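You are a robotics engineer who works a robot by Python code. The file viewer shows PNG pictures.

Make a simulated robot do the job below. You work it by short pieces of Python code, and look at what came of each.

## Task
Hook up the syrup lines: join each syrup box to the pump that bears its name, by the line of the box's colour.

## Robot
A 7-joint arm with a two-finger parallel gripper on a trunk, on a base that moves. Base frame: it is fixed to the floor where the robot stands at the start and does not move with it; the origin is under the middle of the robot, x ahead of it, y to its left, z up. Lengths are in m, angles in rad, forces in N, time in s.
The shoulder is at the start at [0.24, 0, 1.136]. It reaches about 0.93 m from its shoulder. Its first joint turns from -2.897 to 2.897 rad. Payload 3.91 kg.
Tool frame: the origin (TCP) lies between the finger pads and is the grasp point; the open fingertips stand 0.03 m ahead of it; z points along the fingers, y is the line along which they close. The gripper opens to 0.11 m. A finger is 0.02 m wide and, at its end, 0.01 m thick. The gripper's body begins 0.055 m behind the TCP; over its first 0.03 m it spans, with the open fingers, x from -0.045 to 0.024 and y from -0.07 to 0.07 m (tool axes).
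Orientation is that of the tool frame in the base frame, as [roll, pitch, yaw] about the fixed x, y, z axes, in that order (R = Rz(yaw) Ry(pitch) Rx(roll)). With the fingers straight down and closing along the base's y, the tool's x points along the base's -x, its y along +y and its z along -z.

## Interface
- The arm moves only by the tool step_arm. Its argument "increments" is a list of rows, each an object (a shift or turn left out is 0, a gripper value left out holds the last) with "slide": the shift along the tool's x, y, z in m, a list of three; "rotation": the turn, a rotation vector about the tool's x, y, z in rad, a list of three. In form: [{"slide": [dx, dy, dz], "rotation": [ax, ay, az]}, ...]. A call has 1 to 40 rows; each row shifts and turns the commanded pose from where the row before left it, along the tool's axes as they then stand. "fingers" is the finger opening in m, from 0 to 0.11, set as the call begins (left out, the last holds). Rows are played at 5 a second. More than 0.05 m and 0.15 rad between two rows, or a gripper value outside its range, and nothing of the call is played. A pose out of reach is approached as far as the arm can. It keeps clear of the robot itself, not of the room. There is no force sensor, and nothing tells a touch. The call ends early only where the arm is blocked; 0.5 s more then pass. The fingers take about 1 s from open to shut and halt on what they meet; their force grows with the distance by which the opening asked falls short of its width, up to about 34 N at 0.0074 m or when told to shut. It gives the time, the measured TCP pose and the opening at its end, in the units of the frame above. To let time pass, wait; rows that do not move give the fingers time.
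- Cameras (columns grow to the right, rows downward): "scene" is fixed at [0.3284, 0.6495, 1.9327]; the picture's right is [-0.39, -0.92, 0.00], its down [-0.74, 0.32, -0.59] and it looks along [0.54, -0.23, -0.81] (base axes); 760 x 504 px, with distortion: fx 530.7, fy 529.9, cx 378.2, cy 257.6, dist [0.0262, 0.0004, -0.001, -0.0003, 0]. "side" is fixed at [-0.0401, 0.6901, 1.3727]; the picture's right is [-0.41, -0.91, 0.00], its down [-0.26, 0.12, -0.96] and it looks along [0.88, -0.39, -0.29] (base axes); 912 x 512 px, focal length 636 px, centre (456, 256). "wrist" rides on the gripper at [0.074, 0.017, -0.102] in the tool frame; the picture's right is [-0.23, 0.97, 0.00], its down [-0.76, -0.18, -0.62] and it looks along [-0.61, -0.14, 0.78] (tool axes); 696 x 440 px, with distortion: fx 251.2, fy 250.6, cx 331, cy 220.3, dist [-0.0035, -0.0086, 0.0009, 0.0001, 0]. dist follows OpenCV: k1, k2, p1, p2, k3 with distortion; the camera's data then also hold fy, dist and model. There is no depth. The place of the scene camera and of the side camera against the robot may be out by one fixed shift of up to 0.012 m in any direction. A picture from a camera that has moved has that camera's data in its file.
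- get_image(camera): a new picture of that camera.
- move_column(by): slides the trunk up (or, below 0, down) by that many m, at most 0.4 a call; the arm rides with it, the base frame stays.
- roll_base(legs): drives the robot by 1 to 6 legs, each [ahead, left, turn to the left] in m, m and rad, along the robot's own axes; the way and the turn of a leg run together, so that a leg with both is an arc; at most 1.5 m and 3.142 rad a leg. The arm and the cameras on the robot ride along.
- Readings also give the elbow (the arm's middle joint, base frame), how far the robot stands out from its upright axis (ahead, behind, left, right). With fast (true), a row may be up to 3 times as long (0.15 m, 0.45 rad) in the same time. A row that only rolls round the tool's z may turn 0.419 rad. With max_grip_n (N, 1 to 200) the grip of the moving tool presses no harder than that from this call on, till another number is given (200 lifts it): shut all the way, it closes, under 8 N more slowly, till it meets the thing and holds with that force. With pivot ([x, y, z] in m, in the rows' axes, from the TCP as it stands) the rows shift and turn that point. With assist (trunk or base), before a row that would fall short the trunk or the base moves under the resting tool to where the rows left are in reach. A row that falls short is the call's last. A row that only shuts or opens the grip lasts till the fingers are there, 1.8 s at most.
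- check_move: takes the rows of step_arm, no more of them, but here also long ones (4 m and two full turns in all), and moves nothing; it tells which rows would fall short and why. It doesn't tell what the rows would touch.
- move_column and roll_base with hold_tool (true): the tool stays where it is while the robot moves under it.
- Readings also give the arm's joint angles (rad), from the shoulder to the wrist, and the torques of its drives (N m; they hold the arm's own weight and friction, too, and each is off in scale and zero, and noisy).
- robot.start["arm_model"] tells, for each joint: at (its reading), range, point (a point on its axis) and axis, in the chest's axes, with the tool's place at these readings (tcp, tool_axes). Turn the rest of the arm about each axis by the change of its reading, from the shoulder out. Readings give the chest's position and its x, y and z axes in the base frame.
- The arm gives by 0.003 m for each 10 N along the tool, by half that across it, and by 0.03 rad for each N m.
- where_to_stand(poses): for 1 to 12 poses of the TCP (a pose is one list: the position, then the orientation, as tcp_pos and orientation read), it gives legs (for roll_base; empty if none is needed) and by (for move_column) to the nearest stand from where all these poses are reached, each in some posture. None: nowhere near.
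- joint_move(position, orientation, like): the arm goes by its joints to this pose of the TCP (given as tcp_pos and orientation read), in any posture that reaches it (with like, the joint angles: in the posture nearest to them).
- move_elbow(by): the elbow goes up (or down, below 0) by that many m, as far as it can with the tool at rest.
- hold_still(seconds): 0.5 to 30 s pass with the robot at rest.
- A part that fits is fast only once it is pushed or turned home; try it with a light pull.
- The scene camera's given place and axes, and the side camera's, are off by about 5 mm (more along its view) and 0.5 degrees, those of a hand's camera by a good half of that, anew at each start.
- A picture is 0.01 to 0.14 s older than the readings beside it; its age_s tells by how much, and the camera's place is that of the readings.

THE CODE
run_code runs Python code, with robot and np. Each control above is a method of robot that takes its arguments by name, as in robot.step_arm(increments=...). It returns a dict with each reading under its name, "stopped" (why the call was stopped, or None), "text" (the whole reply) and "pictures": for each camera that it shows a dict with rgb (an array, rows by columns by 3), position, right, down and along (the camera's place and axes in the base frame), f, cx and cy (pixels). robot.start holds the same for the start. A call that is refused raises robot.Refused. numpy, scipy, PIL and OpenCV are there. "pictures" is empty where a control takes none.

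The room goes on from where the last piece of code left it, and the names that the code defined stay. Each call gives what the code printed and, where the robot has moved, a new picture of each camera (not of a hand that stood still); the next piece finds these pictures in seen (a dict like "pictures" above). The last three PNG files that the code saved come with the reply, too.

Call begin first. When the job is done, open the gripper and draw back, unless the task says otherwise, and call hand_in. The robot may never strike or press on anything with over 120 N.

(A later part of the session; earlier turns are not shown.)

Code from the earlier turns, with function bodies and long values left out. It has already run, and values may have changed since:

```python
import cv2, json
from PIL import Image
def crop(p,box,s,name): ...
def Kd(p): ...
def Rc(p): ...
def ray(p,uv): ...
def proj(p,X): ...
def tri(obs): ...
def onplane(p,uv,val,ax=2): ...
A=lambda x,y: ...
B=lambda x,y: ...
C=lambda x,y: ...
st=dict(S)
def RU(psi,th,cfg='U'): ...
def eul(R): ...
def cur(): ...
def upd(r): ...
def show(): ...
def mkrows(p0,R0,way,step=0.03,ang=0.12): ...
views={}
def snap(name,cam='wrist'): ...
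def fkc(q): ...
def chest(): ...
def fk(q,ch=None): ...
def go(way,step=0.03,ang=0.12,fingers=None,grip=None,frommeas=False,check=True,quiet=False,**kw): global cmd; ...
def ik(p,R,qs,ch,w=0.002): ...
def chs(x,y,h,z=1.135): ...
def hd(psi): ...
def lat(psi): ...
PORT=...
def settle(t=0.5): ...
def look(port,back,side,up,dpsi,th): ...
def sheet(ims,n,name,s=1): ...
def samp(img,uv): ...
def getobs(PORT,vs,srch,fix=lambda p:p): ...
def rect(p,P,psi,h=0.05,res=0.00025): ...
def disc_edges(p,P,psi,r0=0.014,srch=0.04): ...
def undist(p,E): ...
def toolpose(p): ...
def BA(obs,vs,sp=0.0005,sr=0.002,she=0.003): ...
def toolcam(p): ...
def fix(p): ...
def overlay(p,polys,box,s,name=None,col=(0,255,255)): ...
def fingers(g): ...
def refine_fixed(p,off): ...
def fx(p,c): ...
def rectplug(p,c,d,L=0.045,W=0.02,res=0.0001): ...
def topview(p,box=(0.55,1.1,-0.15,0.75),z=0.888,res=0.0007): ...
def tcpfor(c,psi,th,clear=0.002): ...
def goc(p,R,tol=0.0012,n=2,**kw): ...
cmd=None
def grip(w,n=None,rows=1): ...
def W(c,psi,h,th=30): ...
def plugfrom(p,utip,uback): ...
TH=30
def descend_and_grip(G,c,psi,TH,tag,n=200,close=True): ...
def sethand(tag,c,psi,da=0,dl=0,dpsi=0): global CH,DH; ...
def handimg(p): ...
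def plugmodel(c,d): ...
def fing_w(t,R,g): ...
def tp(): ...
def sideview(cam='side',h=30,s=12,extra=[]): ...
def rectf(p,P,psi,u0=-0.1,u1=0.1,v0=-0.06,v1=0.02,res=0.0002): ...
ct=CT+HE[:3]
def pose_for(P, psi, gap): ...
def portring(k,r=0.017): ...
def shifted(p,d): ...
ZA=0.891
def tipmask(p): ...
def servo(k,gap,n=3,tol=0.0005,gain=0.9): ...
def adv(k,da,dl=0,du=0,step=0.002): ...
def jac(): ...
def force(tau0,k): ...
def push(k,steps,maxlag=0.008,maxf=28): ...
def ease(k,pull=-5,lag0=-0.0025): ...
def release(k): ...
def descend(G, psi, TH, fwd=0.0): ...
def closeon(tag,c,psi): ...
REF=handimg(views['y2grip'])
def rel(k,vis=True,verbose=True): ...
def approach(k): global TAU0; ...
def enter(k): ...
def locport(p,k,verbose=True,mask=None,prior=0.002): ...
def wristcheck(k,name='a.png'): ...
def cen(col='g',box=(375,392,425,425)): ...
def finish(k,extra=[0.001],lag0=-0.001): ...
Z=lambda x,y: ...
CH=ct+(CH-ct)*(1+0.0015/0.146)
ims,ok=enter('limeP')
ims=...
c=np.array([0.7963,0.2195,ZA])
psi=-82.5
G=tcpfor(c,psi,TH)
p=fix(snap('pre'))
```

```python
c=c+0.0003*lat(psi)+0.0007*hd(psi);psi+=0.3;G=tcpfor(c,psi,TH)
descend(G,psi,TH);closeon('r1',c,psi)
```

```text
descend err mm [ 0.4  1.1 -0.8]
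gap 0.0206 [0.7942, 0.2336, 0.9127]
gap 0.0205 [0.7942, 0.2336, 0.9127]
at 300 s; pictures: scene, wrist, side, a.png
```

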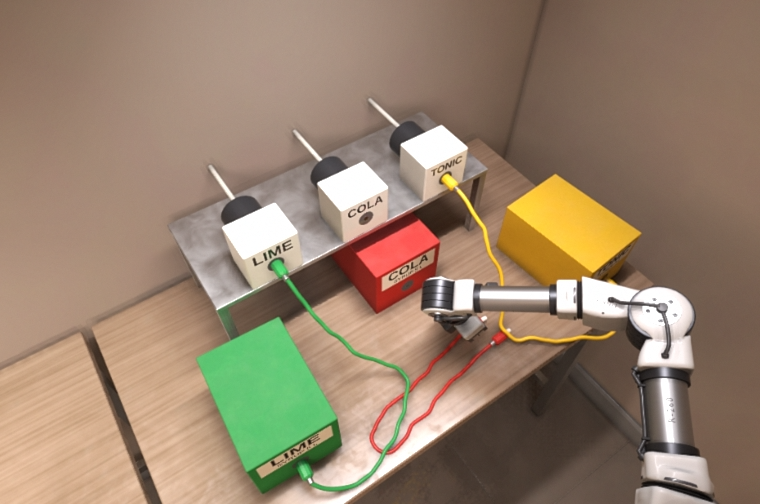

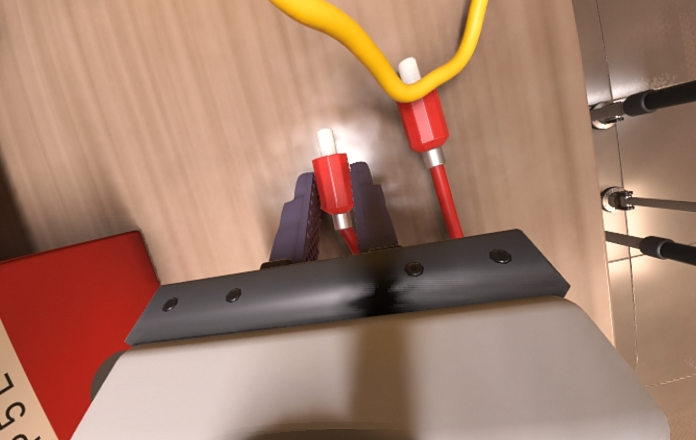

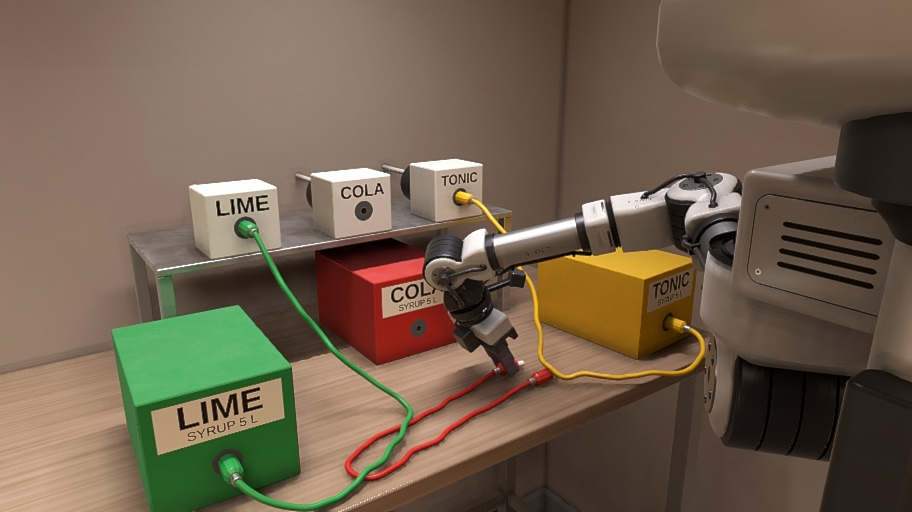

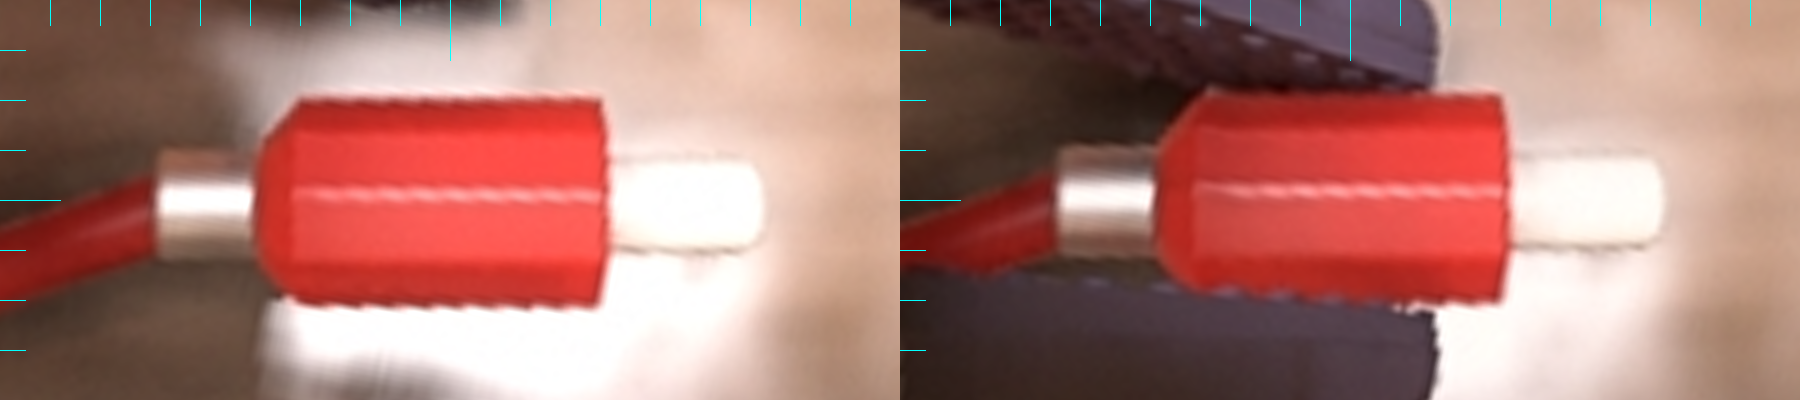

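```python
sethand('r1grip',c,psi,0.0,0.0);CH=ct+(CH-ct)*(1+0.0013/0.146)
go([(G+[0,0.005,0.04],RU(psi,TH)),([0.81,0.29,0.96],RU(-40,TH)),([0.83,0.32,0.96],RU(11,TH)),([0.83,0.33,0.955],RU(45,TH))],step=0.012,ang=0.1);settle(0.6);show()
sheet([REF,handimg(snap('t'))],2,'a.png')
sheet(sideview(h=24,s=13),2,'b.png')
```

```text
CH [0.0023 0.0004 0.0264] DH [ 0.8667 -0.0006  0.4988]
at [0.83   0.3274 0.9575] err mm [ 0.  -2.6  2.5] rot err [-0.001  0.007  0.002] gap 0.0205
t 306.8 p [0.8301 0.3275 0.9576] z [ 0.347   0.3532 -0.8688] x [0.6158 0.6129 0.4951] gap 0.0205 q [1.147, 1.677, -1.651, 1.815, -1.531, 0.951, 0.096] elb [0.4994, 0.008, 1.1712]
at 307 s; pictures: scene, wrist, side, a.png, b.png
```

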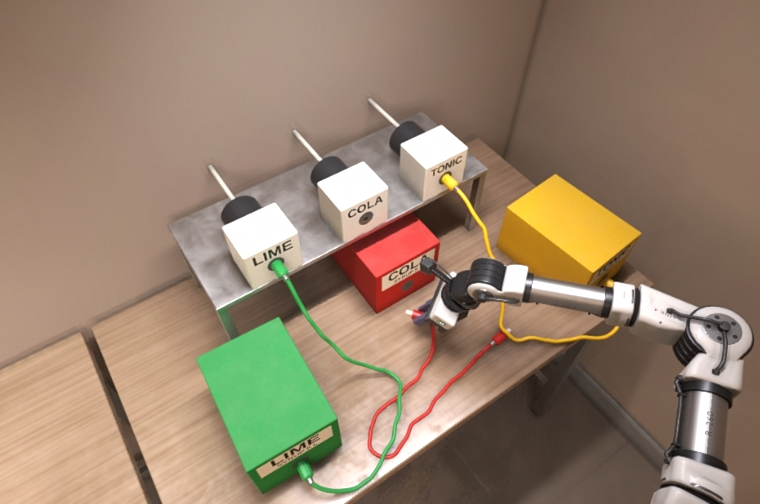

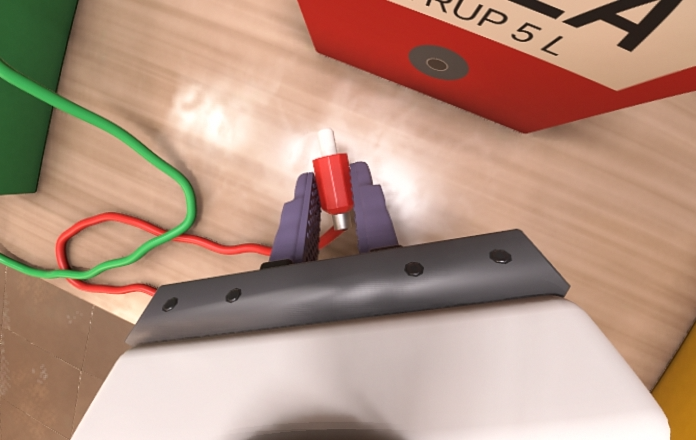

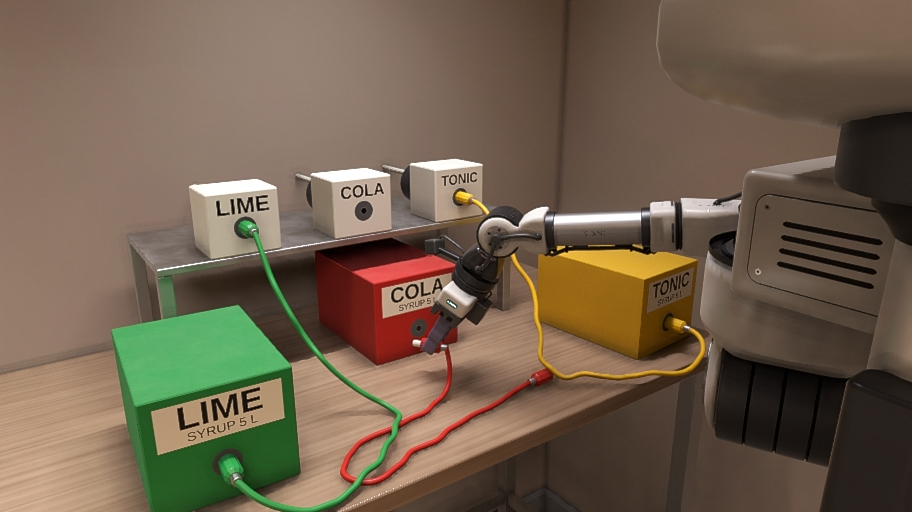

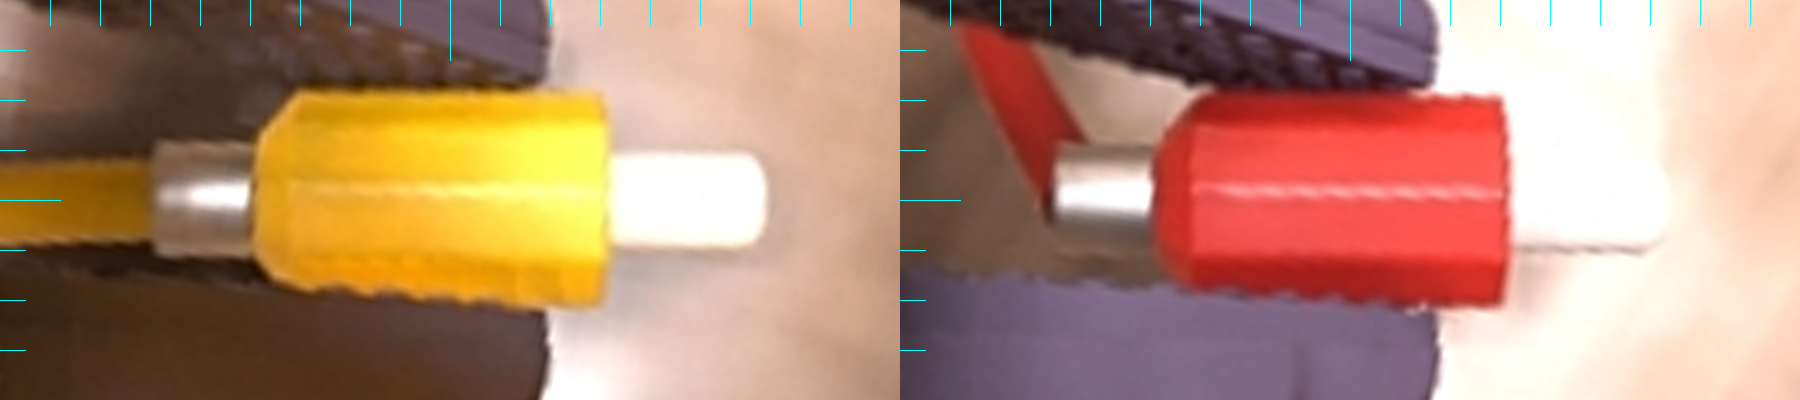

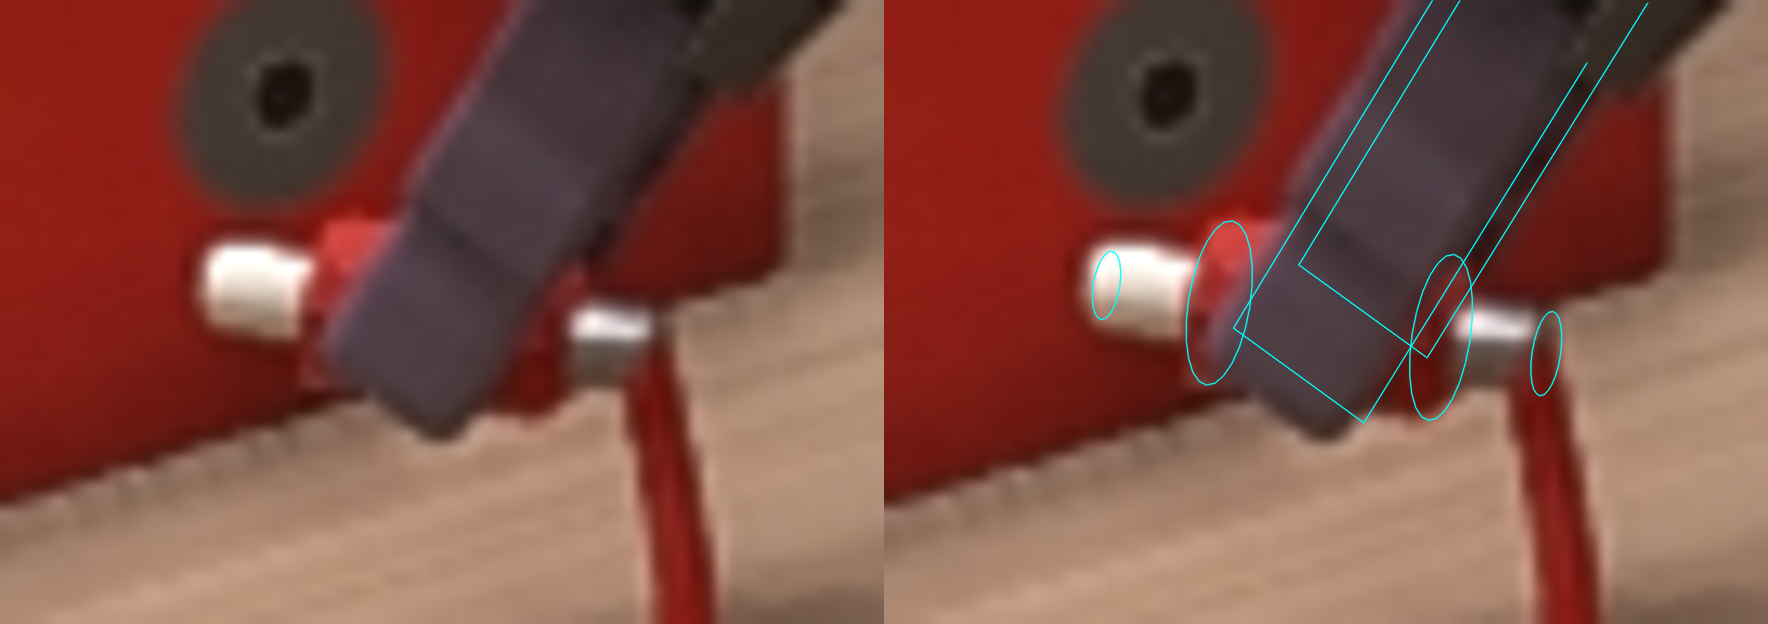

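```python
P,ps=PORT['colaB'];t,R=pose_for(P,ps,0.045);go((t,R),step=0.012)
approach('colaB');wristcheck('colaB')
```

```text
at [0.8362 0.3072 0.9534] err mm [-1.3 -2.   0.8] rot err [0.001 0.01  0.002] gap 0.0205
at [0.8515 0.3123 0.953 ] err mm [-0.7  0.2  0.4] rot err [0.    0.011 0.004] gap 0.0205
t 309.0 p [0.8515 0.3123 0.953 ] z [ 0.4798  0.0989 -0.8718] x [0.8547 0.1715 0.4899] gap 0.0205 q [1.075, 1.765, -1.73, 1.84, -1.822, 1.011, 0.894] elb [0.5172, 0.0262, 1.1992]
t 309.0 tip(ax,lat,up) mm [-31.3  -0.4   0.2] raw [-31.3  -0.1  -0.3] yaw,pitch deg [ 0.2 -0.5] lag [-1.1 -0.3  0.1]
t 310.0 tip(ax,lat,up) mm [-14.3   0.1   1.7] raw [-13.2   0.5   1.5] yaw,pitch deg [ 0.2 -0.6] lag [-1.2 -0.1  2.1]
t 310.6 tip(ax,lat,up) mm [-11.1   0.1  -0.7] raw [-10.2   0.8  -1.1] yaw,pitch deg [ 0.2 -0.6] lag [-0.3  0.3  1.1]
t 310.6 tip(ax,lat,up) mm [-11.1   0.2  -0.8] raw [-10.2   0.8  -1.1] yaw,pitch deg [ 0.2 -0.6] lag [-0.3  0.3  1.1]
t 311.3 tip(ax,lat,up) mm [-4.5 -0.8  0.3] raw [-4.5  0.2  0.1] yaw,pitch deg [ 0.2 -0.5] lag [-1.7 -0.2  1.6]
t 311.9 tip(ax,lat,up) mm [-4.   0.4 -0.8] raw [-3.7  0.4 -1. ] yaw,pitch deg [ 0.2 -0.6] lag [-2.2 -0.7  0.8]
t 312.4 tip(ax,lat,up) mm [-1.8  0.  -0. ] raw [-2.4  1.4 -0.4] yaw,pitch deg [ 0.3 -0.6] lag [-1.8  0.7  0.6]
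locport colaB d mm [ 0.88 -1.29  1.3 ] n 62 rms px 0.07
at 312 s; pictures: scene, wrist, side, b.png, a.png
```

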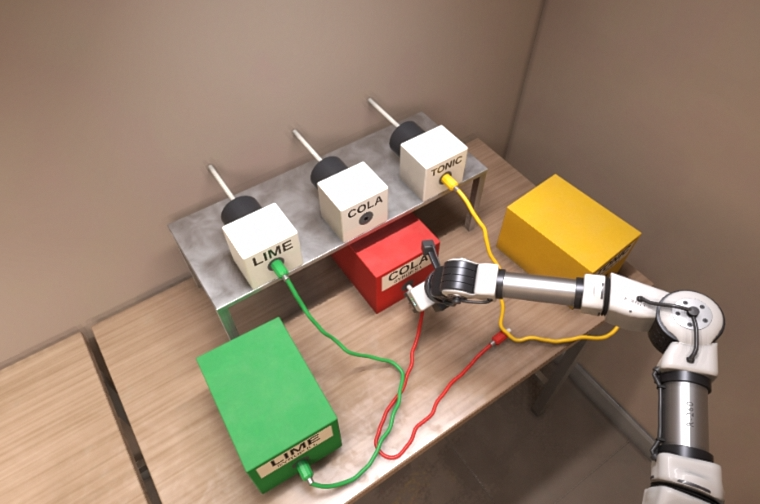

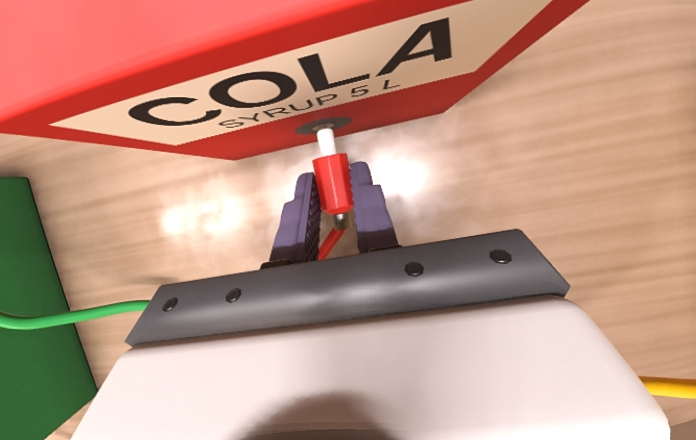

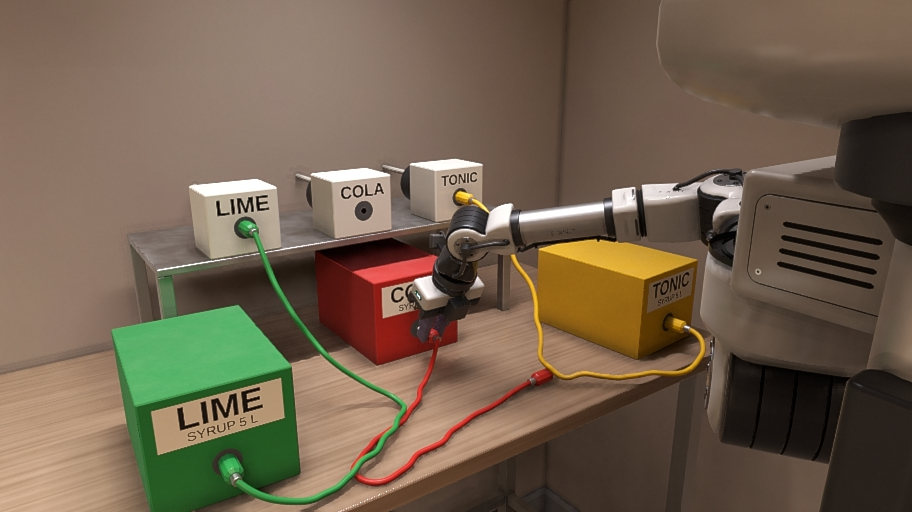

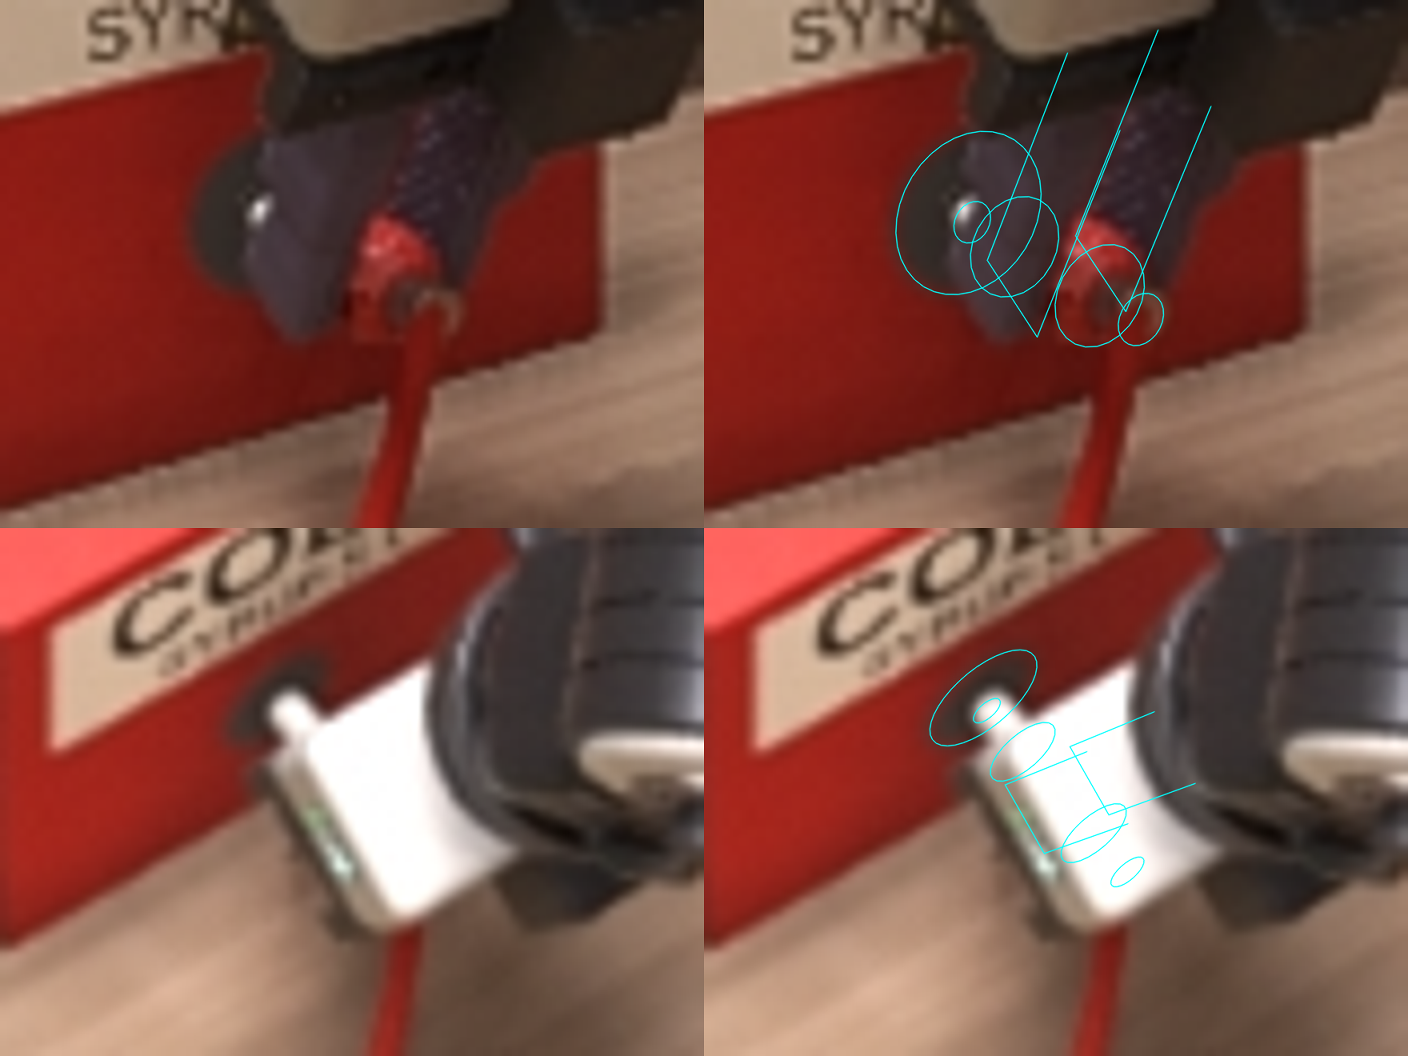

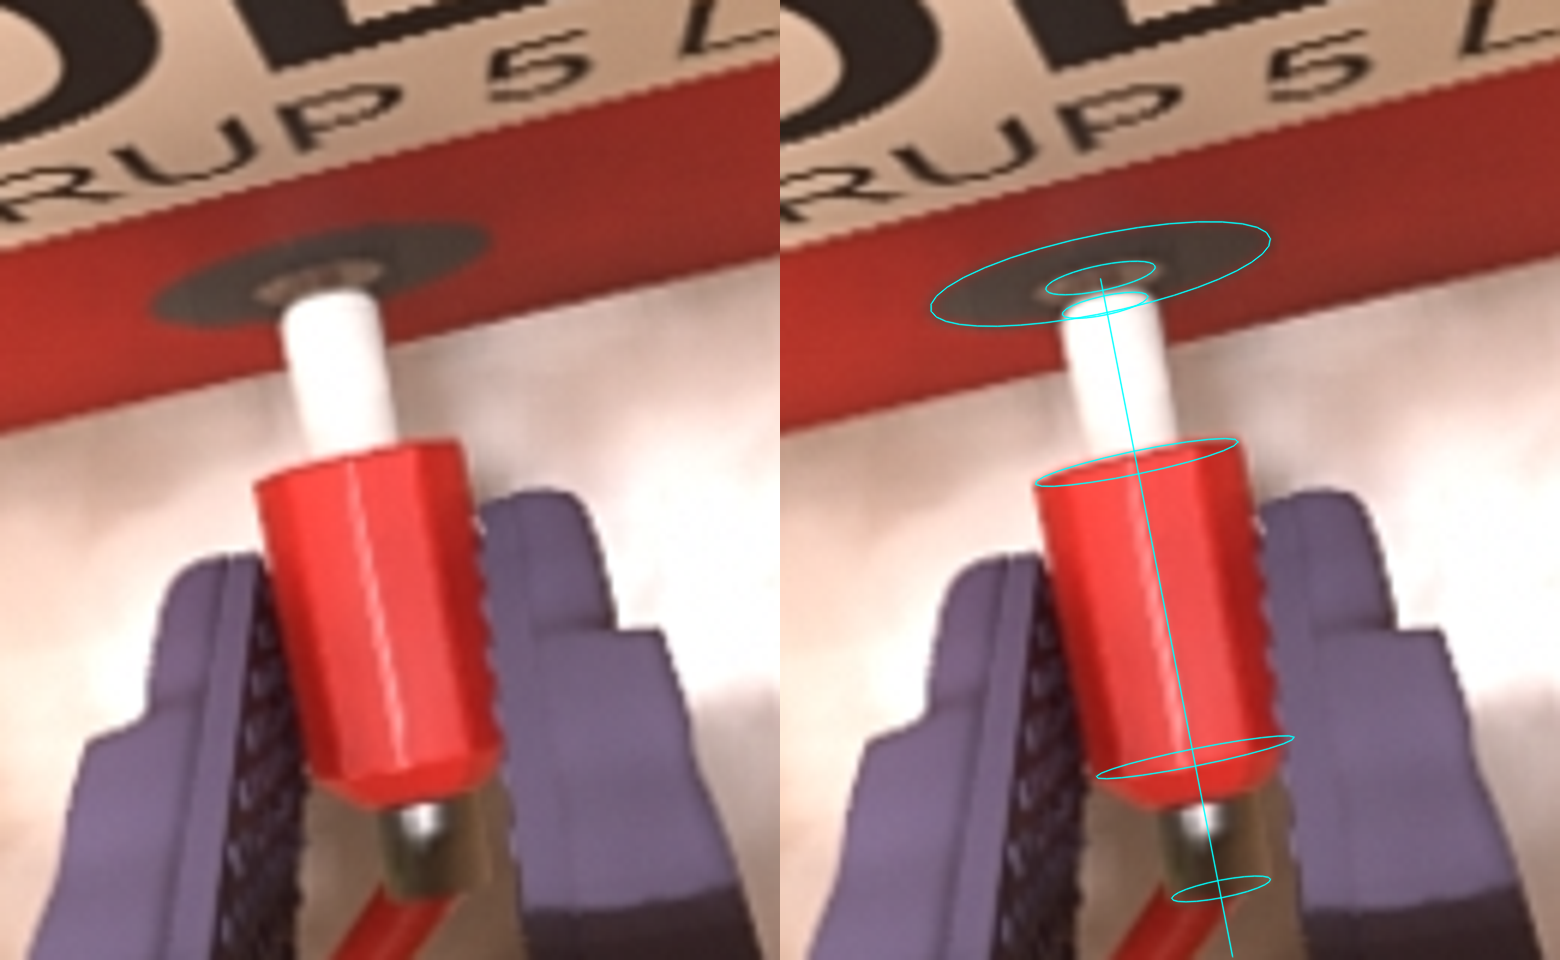

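```python
TAU0=np.array(st['joint torques'])
ims,ok=enter('colaB')
if ok: ims+=push('colaB',[0.003,0.003,0.002,0.002,0.002,0.0015,0.0015,0.0015],maxf=21)
sheet(ims,4,'a.png',0.8)
```

```text
t 313.0 tip(ax,lat,up) mm [ 0.6  0.5 -0.4] raw [ 0.6  0.5 -0.4] yaw,pitch deg [ 0.2 -0.5] lag [-1.9 -0.2  0.6]
   force [ 0.5  0.1 -0.4]
t 313.7 tip(ax,lat,up) mm [ 3.   0.6 -0.5] raw [ 3.   0.6 -0.5] yaw,pitch deg [ 0.2 -0.7] lag [-1.9 -0.1  0.6]
   force [ 0.4 -1.2  1.2]
t 314.4 tip(ax,lat,up) mm [4.9 0.3 0.3] raw [4.9 0.3 0.3] yaw,pitch deg [ 0.5 -0.7] lag [-2.5 -0.6  1.4]
   force [ 3.3 -2.7  0.8]
t 315.2 tip(ax,lat,up) mm [6.8 1.6 0.1] raw [6.8 1.6 0.1] yaw,pitch deg [ 0.2 -0.6] lag [-3.2  1.   1.1]
   force [ 4.3 -2.1  0.7]
t 315.8 tip(ax,lat,up) mm [9.2 0.5 0.6] raw [9.2 0.5 0.6] yaw,pitch deg [ 0.2 -0.7] lag [-3.7 -0.2  1.7]
   force [ 6.2 -2.4  0.5]
t 316.3 tip(ax,lat,up) mm [10.6  1.   0.2] raw [10.6  1.   0.2] yaw,pitch deg [ 0. -1.] lag [-5.2  0.5  1.6]
   force [10.6 -0.8  2.5]
t 316.8 tip(ax,lat,up) mm [11.7  1.1  0.9] raw [11.7  1.1  0.9] yaw,pitch deg [ 0.  -1.2] lag [-6.   0.5  2.5]
   force [14.9 -0.1  1.9]
t 317.2 tip(ax,lat,up) mm [12.   1.   0.9] raw [12.   1.   0.9] yaw,pitch deg [-0.1 -1.3] lag [-7.7  0.6  2.5]
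   force [16.5  0.8  2.8]
t 317.8 tip(ax,lat,up) mm [16.   0.3 -0.3] raw [16.   0.3 -0.3] yaw,pitch deg [-0.1 -1.2] lag [-5.7 -0.   1.2]
   force [14.1  0.4  2.4]
t 318.2 tip(ax,lat,up) mm [16.3  0.3 -0.3] raw [16.3  0.3 -0.3] yaw,pitch deg [-0.1 -1.2] lag [-6.9 -0.   1.2]
   force [14.7  0.5  2.3]
t 318.5 tip(ax,lat,up) mm [16.3  0.4 -0.3] raw [16.3  0.4 -0.3] yaw,pitch deg [-0.  -1.2] lag [-8.4 -0.1  1.2]
   force [19.1  1.1  0.4]
t 318.8 tip(ax,lat,up) mm [16.3  0.4 -0.4] raw [16.3  0.4 -0.4] yaw,pitch deg [-0.  -1.3] lag [-9.9 -0.   1.3]
   force [22.6  0.5  0.1]
at 319 s; pictures: scene, wrist, side, a.png
```

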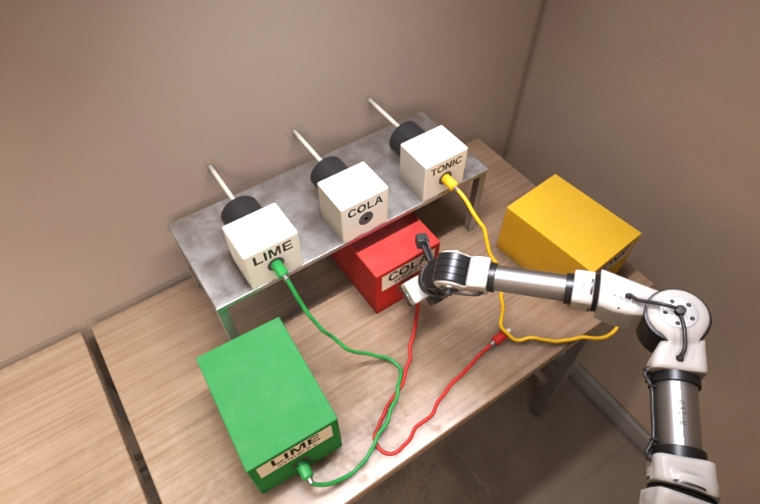

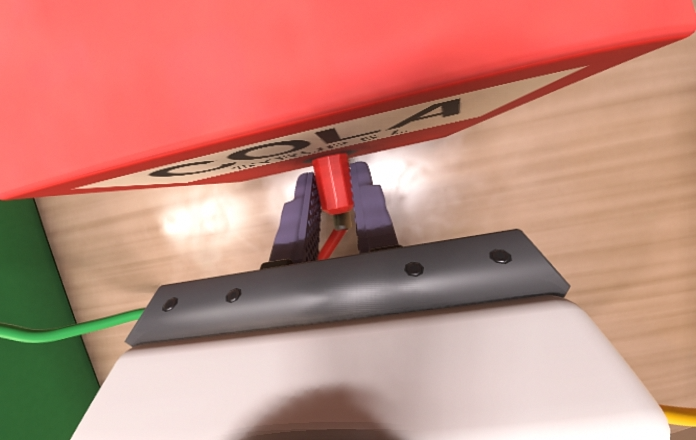

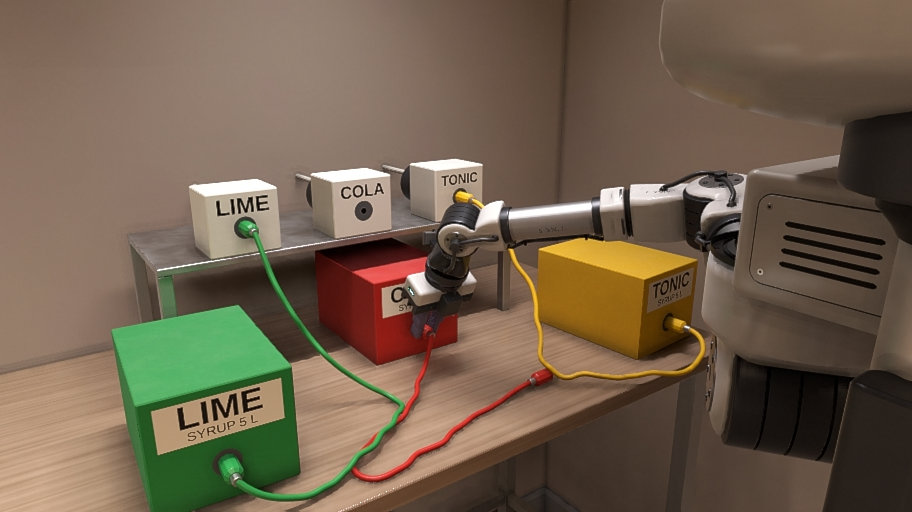

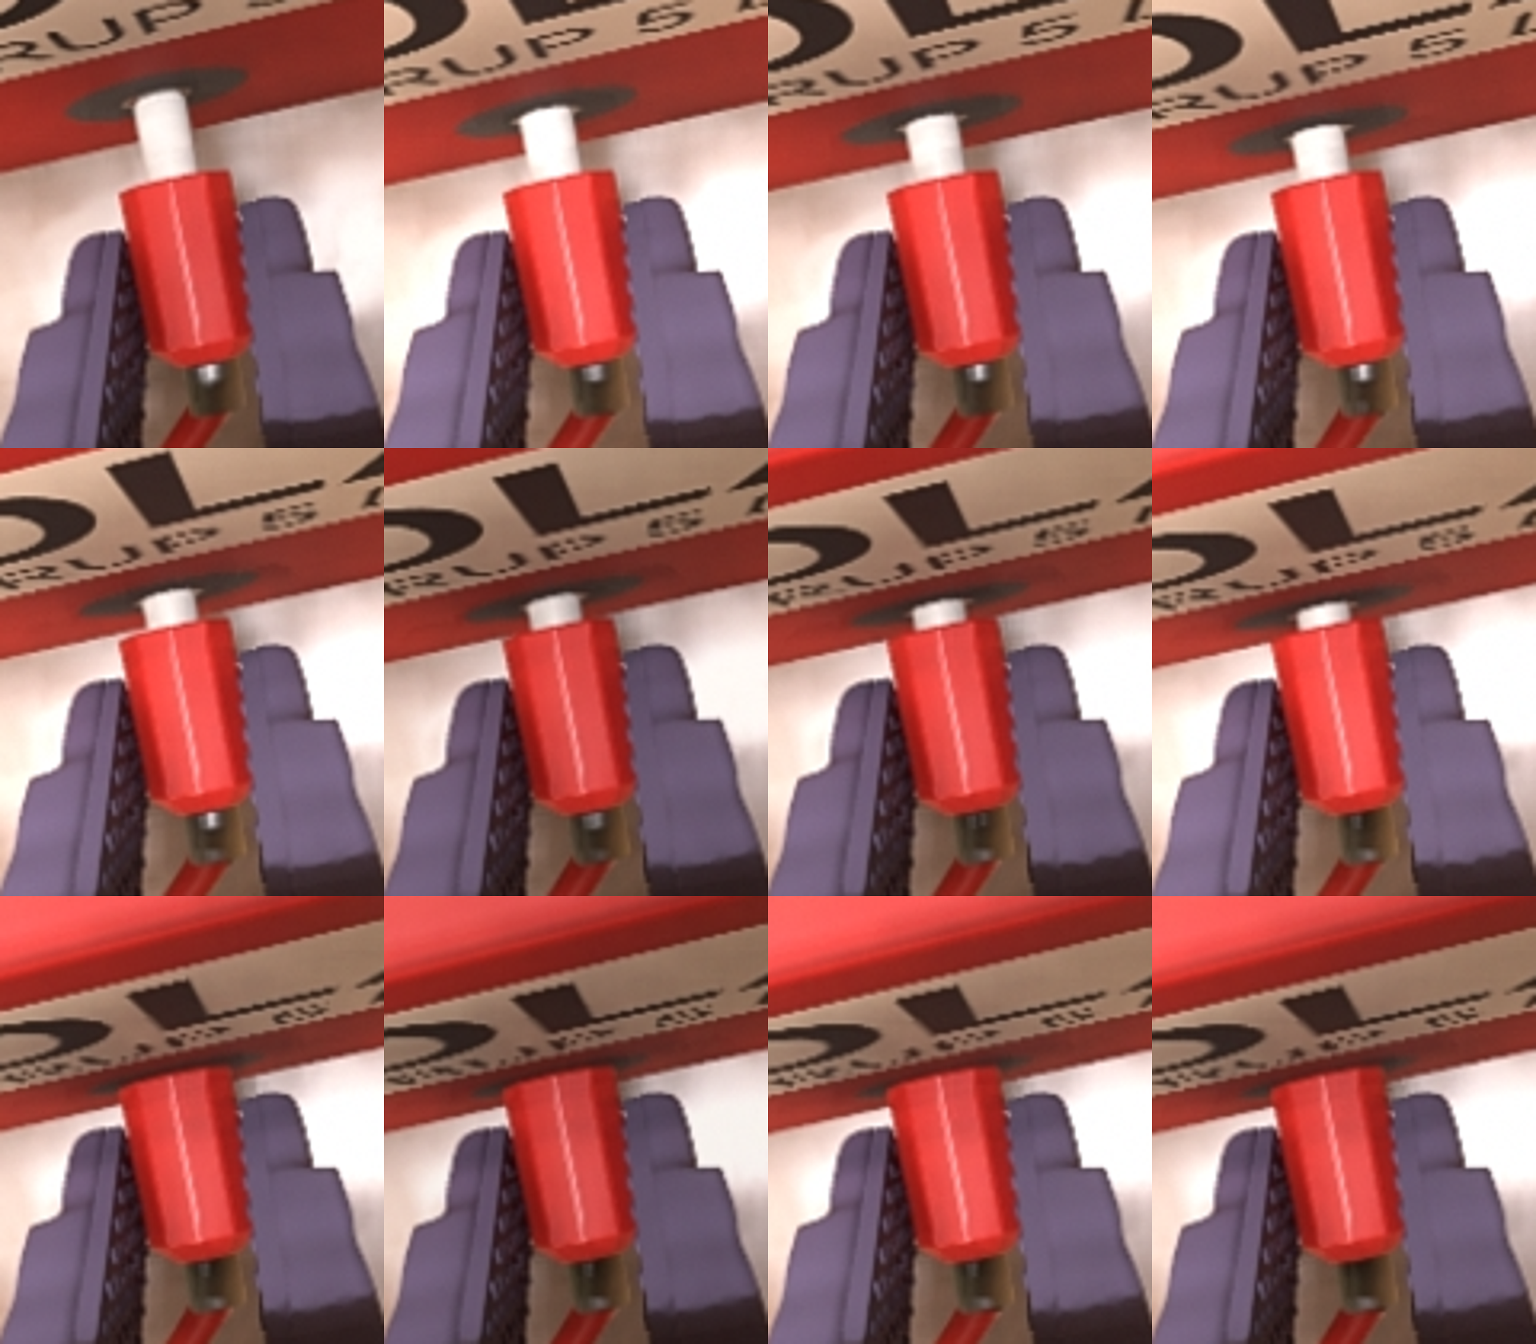

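```python
finish('colaB',extra=None,lag0=-0.002)
o=[fix(views[k]) for k in ('ov','pre','r1grip')]
print('yellow apex',tri([(o[0],(378,123)),(o[1],(386,118)),(o[2],(405,95))]))
print('r2 tip',tri([(o[0],(383,108.5)),(o[1],(390,88)),(o[2],(406,59))]),'ferrule',tri([(o[0],(371.5,155)),(o[1],(413.5,169)),(o[2],(436,165))]))
from scipy.ndimage import binary_erosion
def ymask(p):
    a=p['rgb'].astype(float);return ((a[...,0]>170)&(a[...,1]>120)&(a[...,2]<0.45*a[...,1]))
g=np.stack(np.meshgrid(np.arange(0.68,0.9,0.002),np.arange(0.08,0.24,0.002),np.arange(0.885,1.03,0.002),indexing='ij'),-1).reshape(-1,3);keep=np.ones(len(g),bool)
for p in o+[fx(seen['side'],'side'),fx(seen['scene'],'scene')]:
    m=cv2.dilate(ymask(p).astype(np.uint8),np.ones((3,3)))>0;idx=np.where(keep)[0];u=np.round(proj(p,g[idx])).astype(int)
    ins=(u[:,0]>=0)&(u[:,0]<m.shape[1])&(u[:,1]>=0)&(u[:,1]<m.shape[0]);k2=np.zeros(len(idx),bool);k2[ins]=m[u[ins,1],u[ins,0]];keep[idx]=k2
Y=g[keep]
for x0 in np.arange(0.70,0.86,0.01):
    s=Y[np.abs(Y[:,0]-x0)<0.002]
    if len(s): print(round(x0,2),s.mean(0),len(s))
```

```text
t 318.8 tip(ax,lat,up) mm [16.3  0.4 -0.4] raw [16.3  0.4 -0.4] yaw,pitch deg [-0.  -1.3] lag [-9.9 -0.   1.3]
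t 319.6 tip(ax,lat,up) mm [15.7  0.9  0.5] raw [15.7  0.9  0.5] yaw,pitch deg [-0.  -0.7] lag [-2.8  0.5  1.6]
   force [3.6 0.1 1.7]
t 320.2 tip(ax,lat,up) mm [16.8  0.7  0.1] raw [16.8  0.7  0.1] yaw,pitch deg [-0.  -0.3] lag [-0.4  0.3  1. ]
   force [-4.2 -1.3  3.5]
t 320.4 tip(ax,lat,up) mm [16.8  0.7  0.2] raw [16.8  0.7  0.2] yaw,pitch deg [-0.  -0.3] lag [1.1 0.3 1. ]
   force [-3.4 -1.1  2.2]
t 320.8 tip(ax,lat,up) mm [15.7  1.1 -0.3] raw [15.7  1.1 -0.3] yaw,pitch deg [ 0.1 -0.1] lag [1.5 0.5 0.4]
   force [-7.6 -2.1  2.6]
t 320.8 tip(ax,lat,up) mm [15.7  1.1 -0.3] raw [15.7  1.1 -0.3] yaw,pitch deg [ 0.1 -0.1] lag [1.5 0.5 0.4]
gap 0.0445 [0.8962, 0.3204, 0.9525]
at [0.8702 0.3159 1.0026] err mm [-2.8 -0.8  0.6] rot err [0.004 0.01  0.002] gap 0.0445
holds True
yellow apex (array([0.7524, 0.1714, 0.8767]), array([0.0013, 0.0024, 0.0019]))
r2 tip (array([0.7538, 0.1579, 0.8969]), array([0.0005, 0.0006, 0.0005])) ferrule (array([0.7379, 0.2135, 0.892 ]), array([0.0001, 0.0002, 0.0003]))
0.72 [0.7191 0.1446 0.8962] 62
0.73 [0.729  0.1626 0.8971] 54
0.74 [0.7391 0.1689 0.9018] 68
0.75 [0.7491 0.1772 0.9123] 89
0.76 [0.7589 0.185  0.9398] 218
0.77 [0.769  0.1755 0.9243] 188
0.78 [0.779  0.1718 0.9466] 159
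0.79 [0.789  0.1672 0.954 ] 152
0.8 [0.7989 0.1632 0.953 ] 99
0.81 [0.8088 0.1532 0.9437] 17
at 324 s; pictures: scene, wrist, side, a.png, b.png
```

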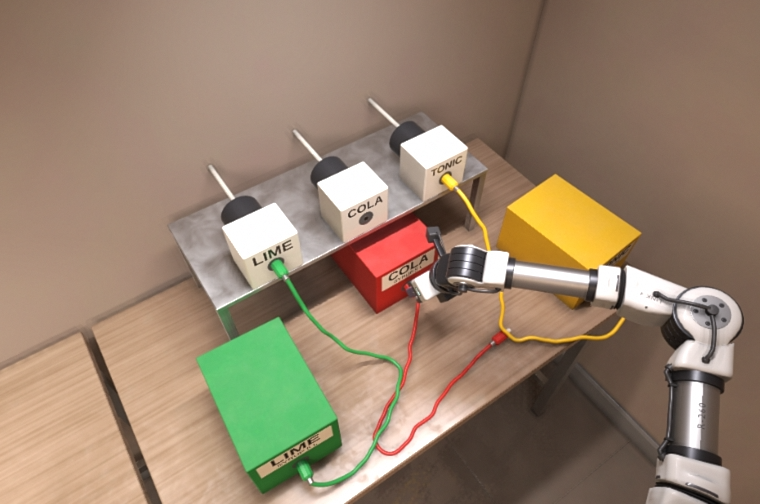

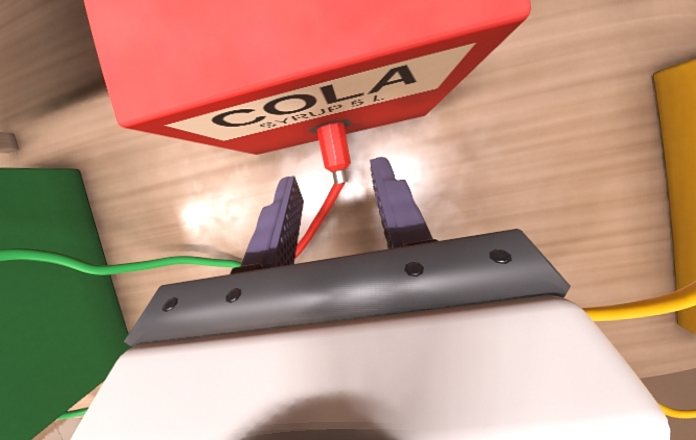

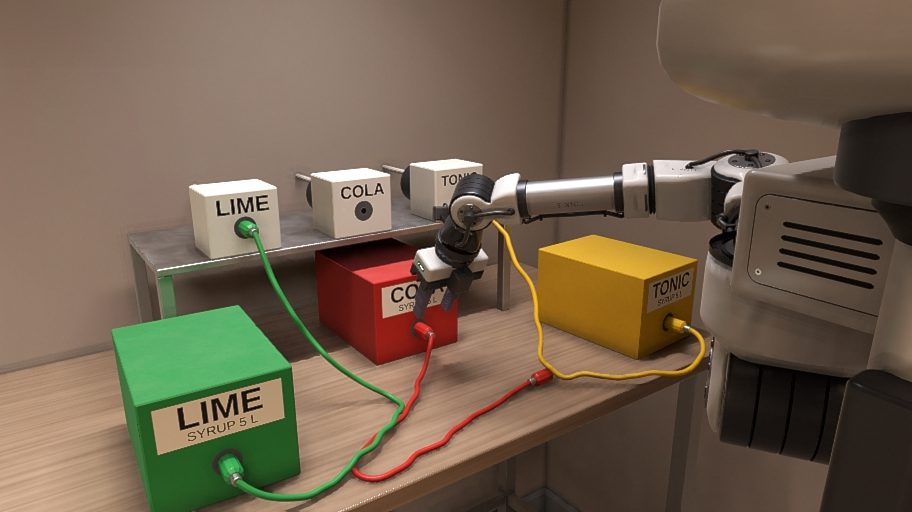

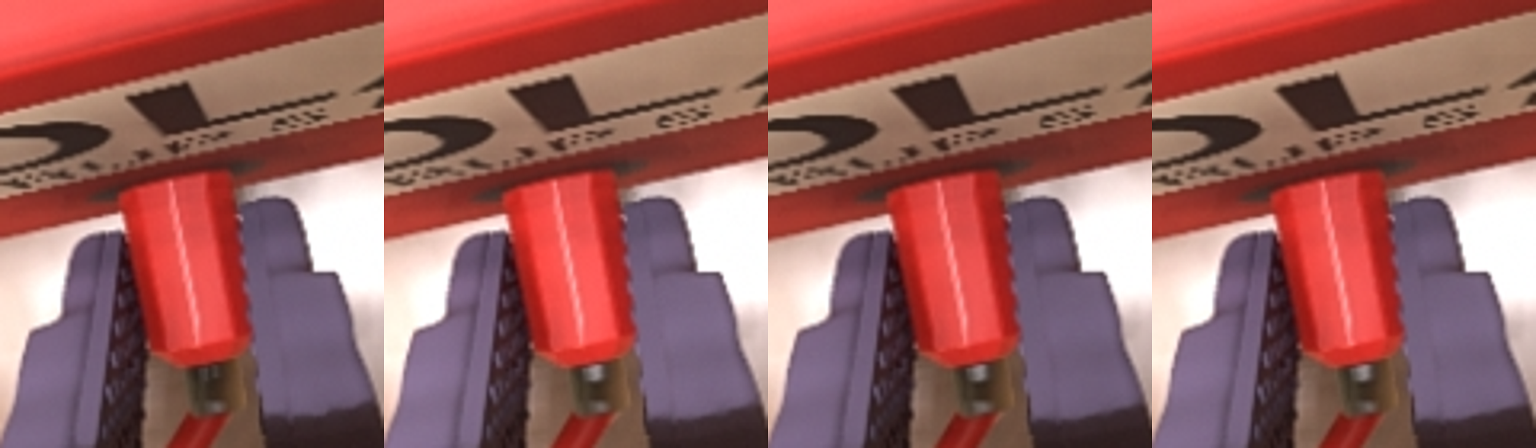

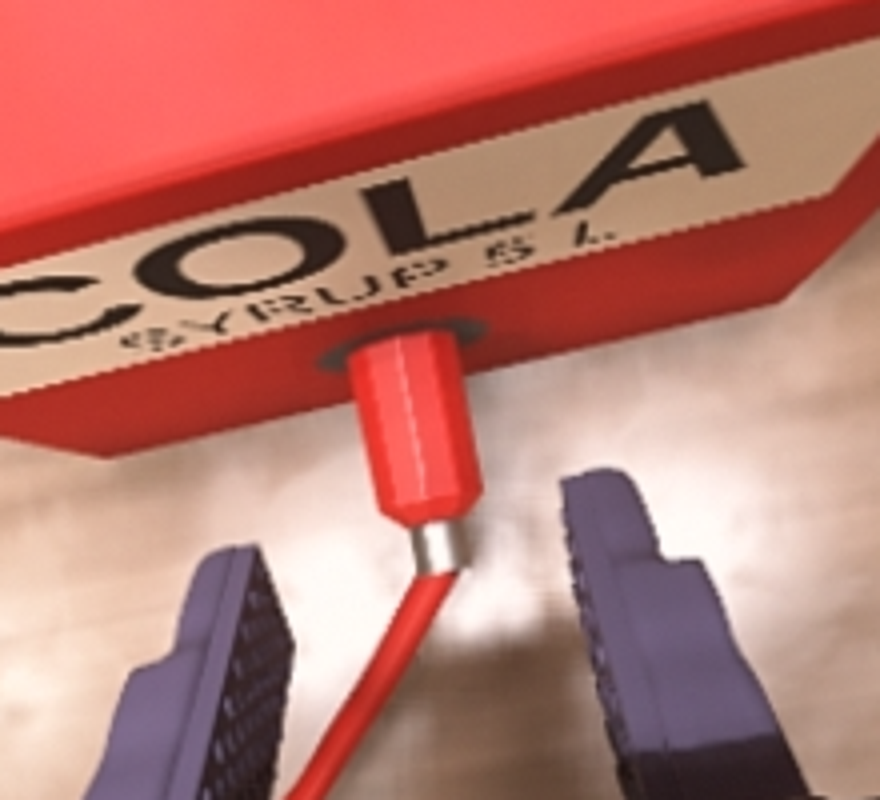

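```python
c=np.array([0.7455,0.1862,ZA]);psi=-75.5;G=tcpfor(c,psi,TH);R=RU(psi,TH)
go([([0.82,0.32,1.03],RU(0,TH)),([0.76,0.29,1.02],RU(-50,TH)),(G-0.08*R[:,2],R),(G-0.045*R[:,2],R)],fingers=0.036,step=0.02);show()
p=fix(snap('pre'));Image.fromarray(rectplug(p,c,hd(psi))).save('b.png')
```

```text
at [0.736  0.2225 0.9546] err mm [-0.3  0.8  2.1] rot err [ 0.003  0.008 -0.001] gap 0.0354
t 327.8 p [0.736  0.2225 0.9546] z [ 0.1181 -0.4818 -0.8683] x [ 0.2197 -0.8401  0.496 ] gap 0.0354 q [1.073, 1.84, -1.754, 1.981, -1.738, 1.689, 2.405] elb [0.5104, 0.0287, 1.2233]
at 328 s; pictures: scene, wrist, side, b.png
```

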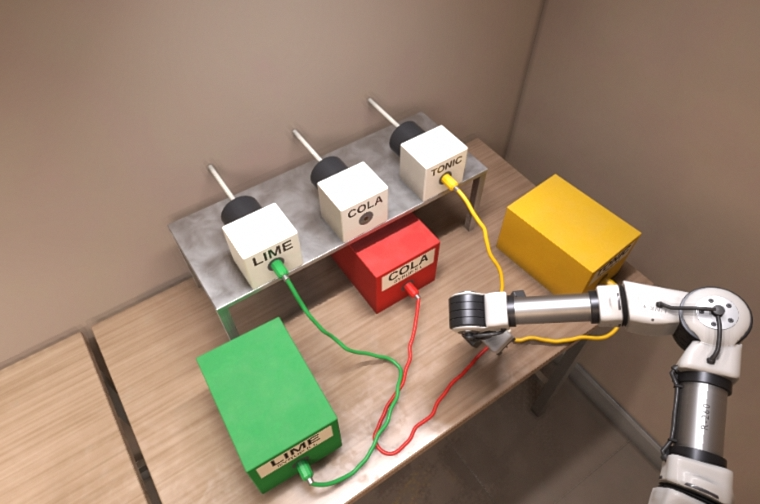

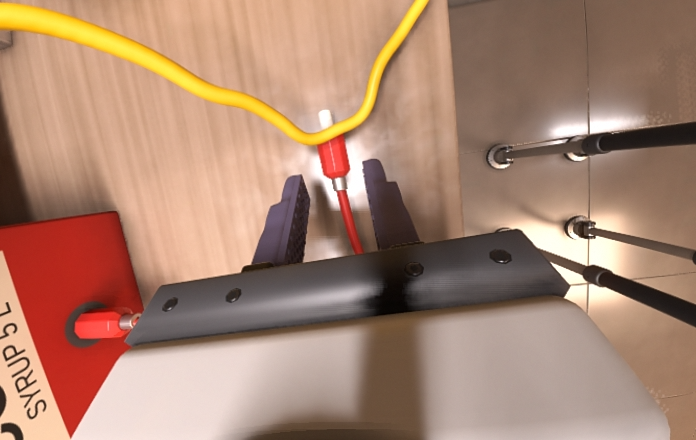

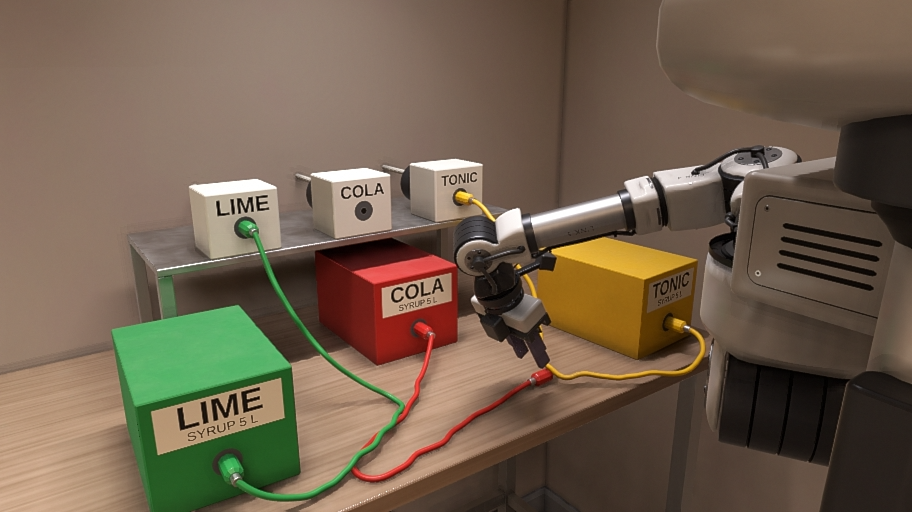

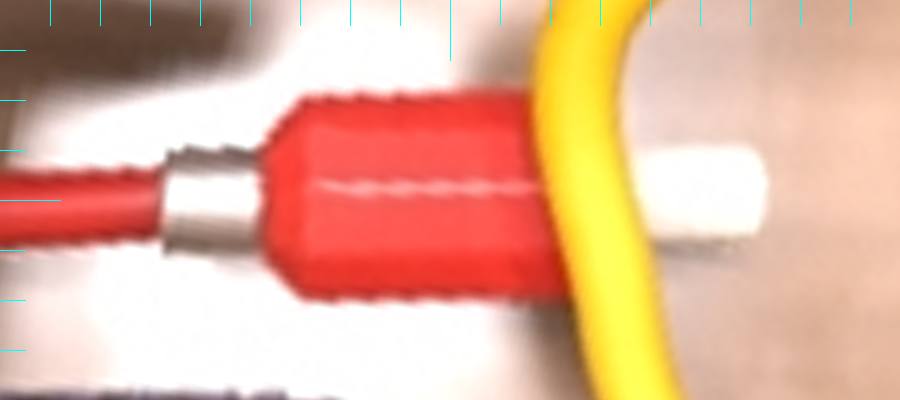

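```python
c=c+0.0003*lat(psi)+0.0003*hd(psi);psi+=1.0;G=tcpfor(c,psi,TH)-0.001*hd(psi);R=RU(psi,TH)
off=cmd[0]-toolpose(snap('t'))[0];go((G+off-0.015*R[:,2],R),step=0.008,quiet=True);off=(off+cmd[0]-toolpose(snap('t'))[0])/2
go((G+off,R),step=0.004,quiet=True);print((toolpose(snap('t'))[0]-G)*1000)
p=fix(snap('t'));Image.fromarray(rectplug(p,c,hd(psi),W=0.035)).save('a.png');crop(robot.get_image(camera='side')['pictures']['side'],(490,330,600,400),10,'b.png')
```

```text
[ 1.2425  0.0239 -0.9821]
at 330 s; pictures: scene, wrist, side, a.png, b.png
```

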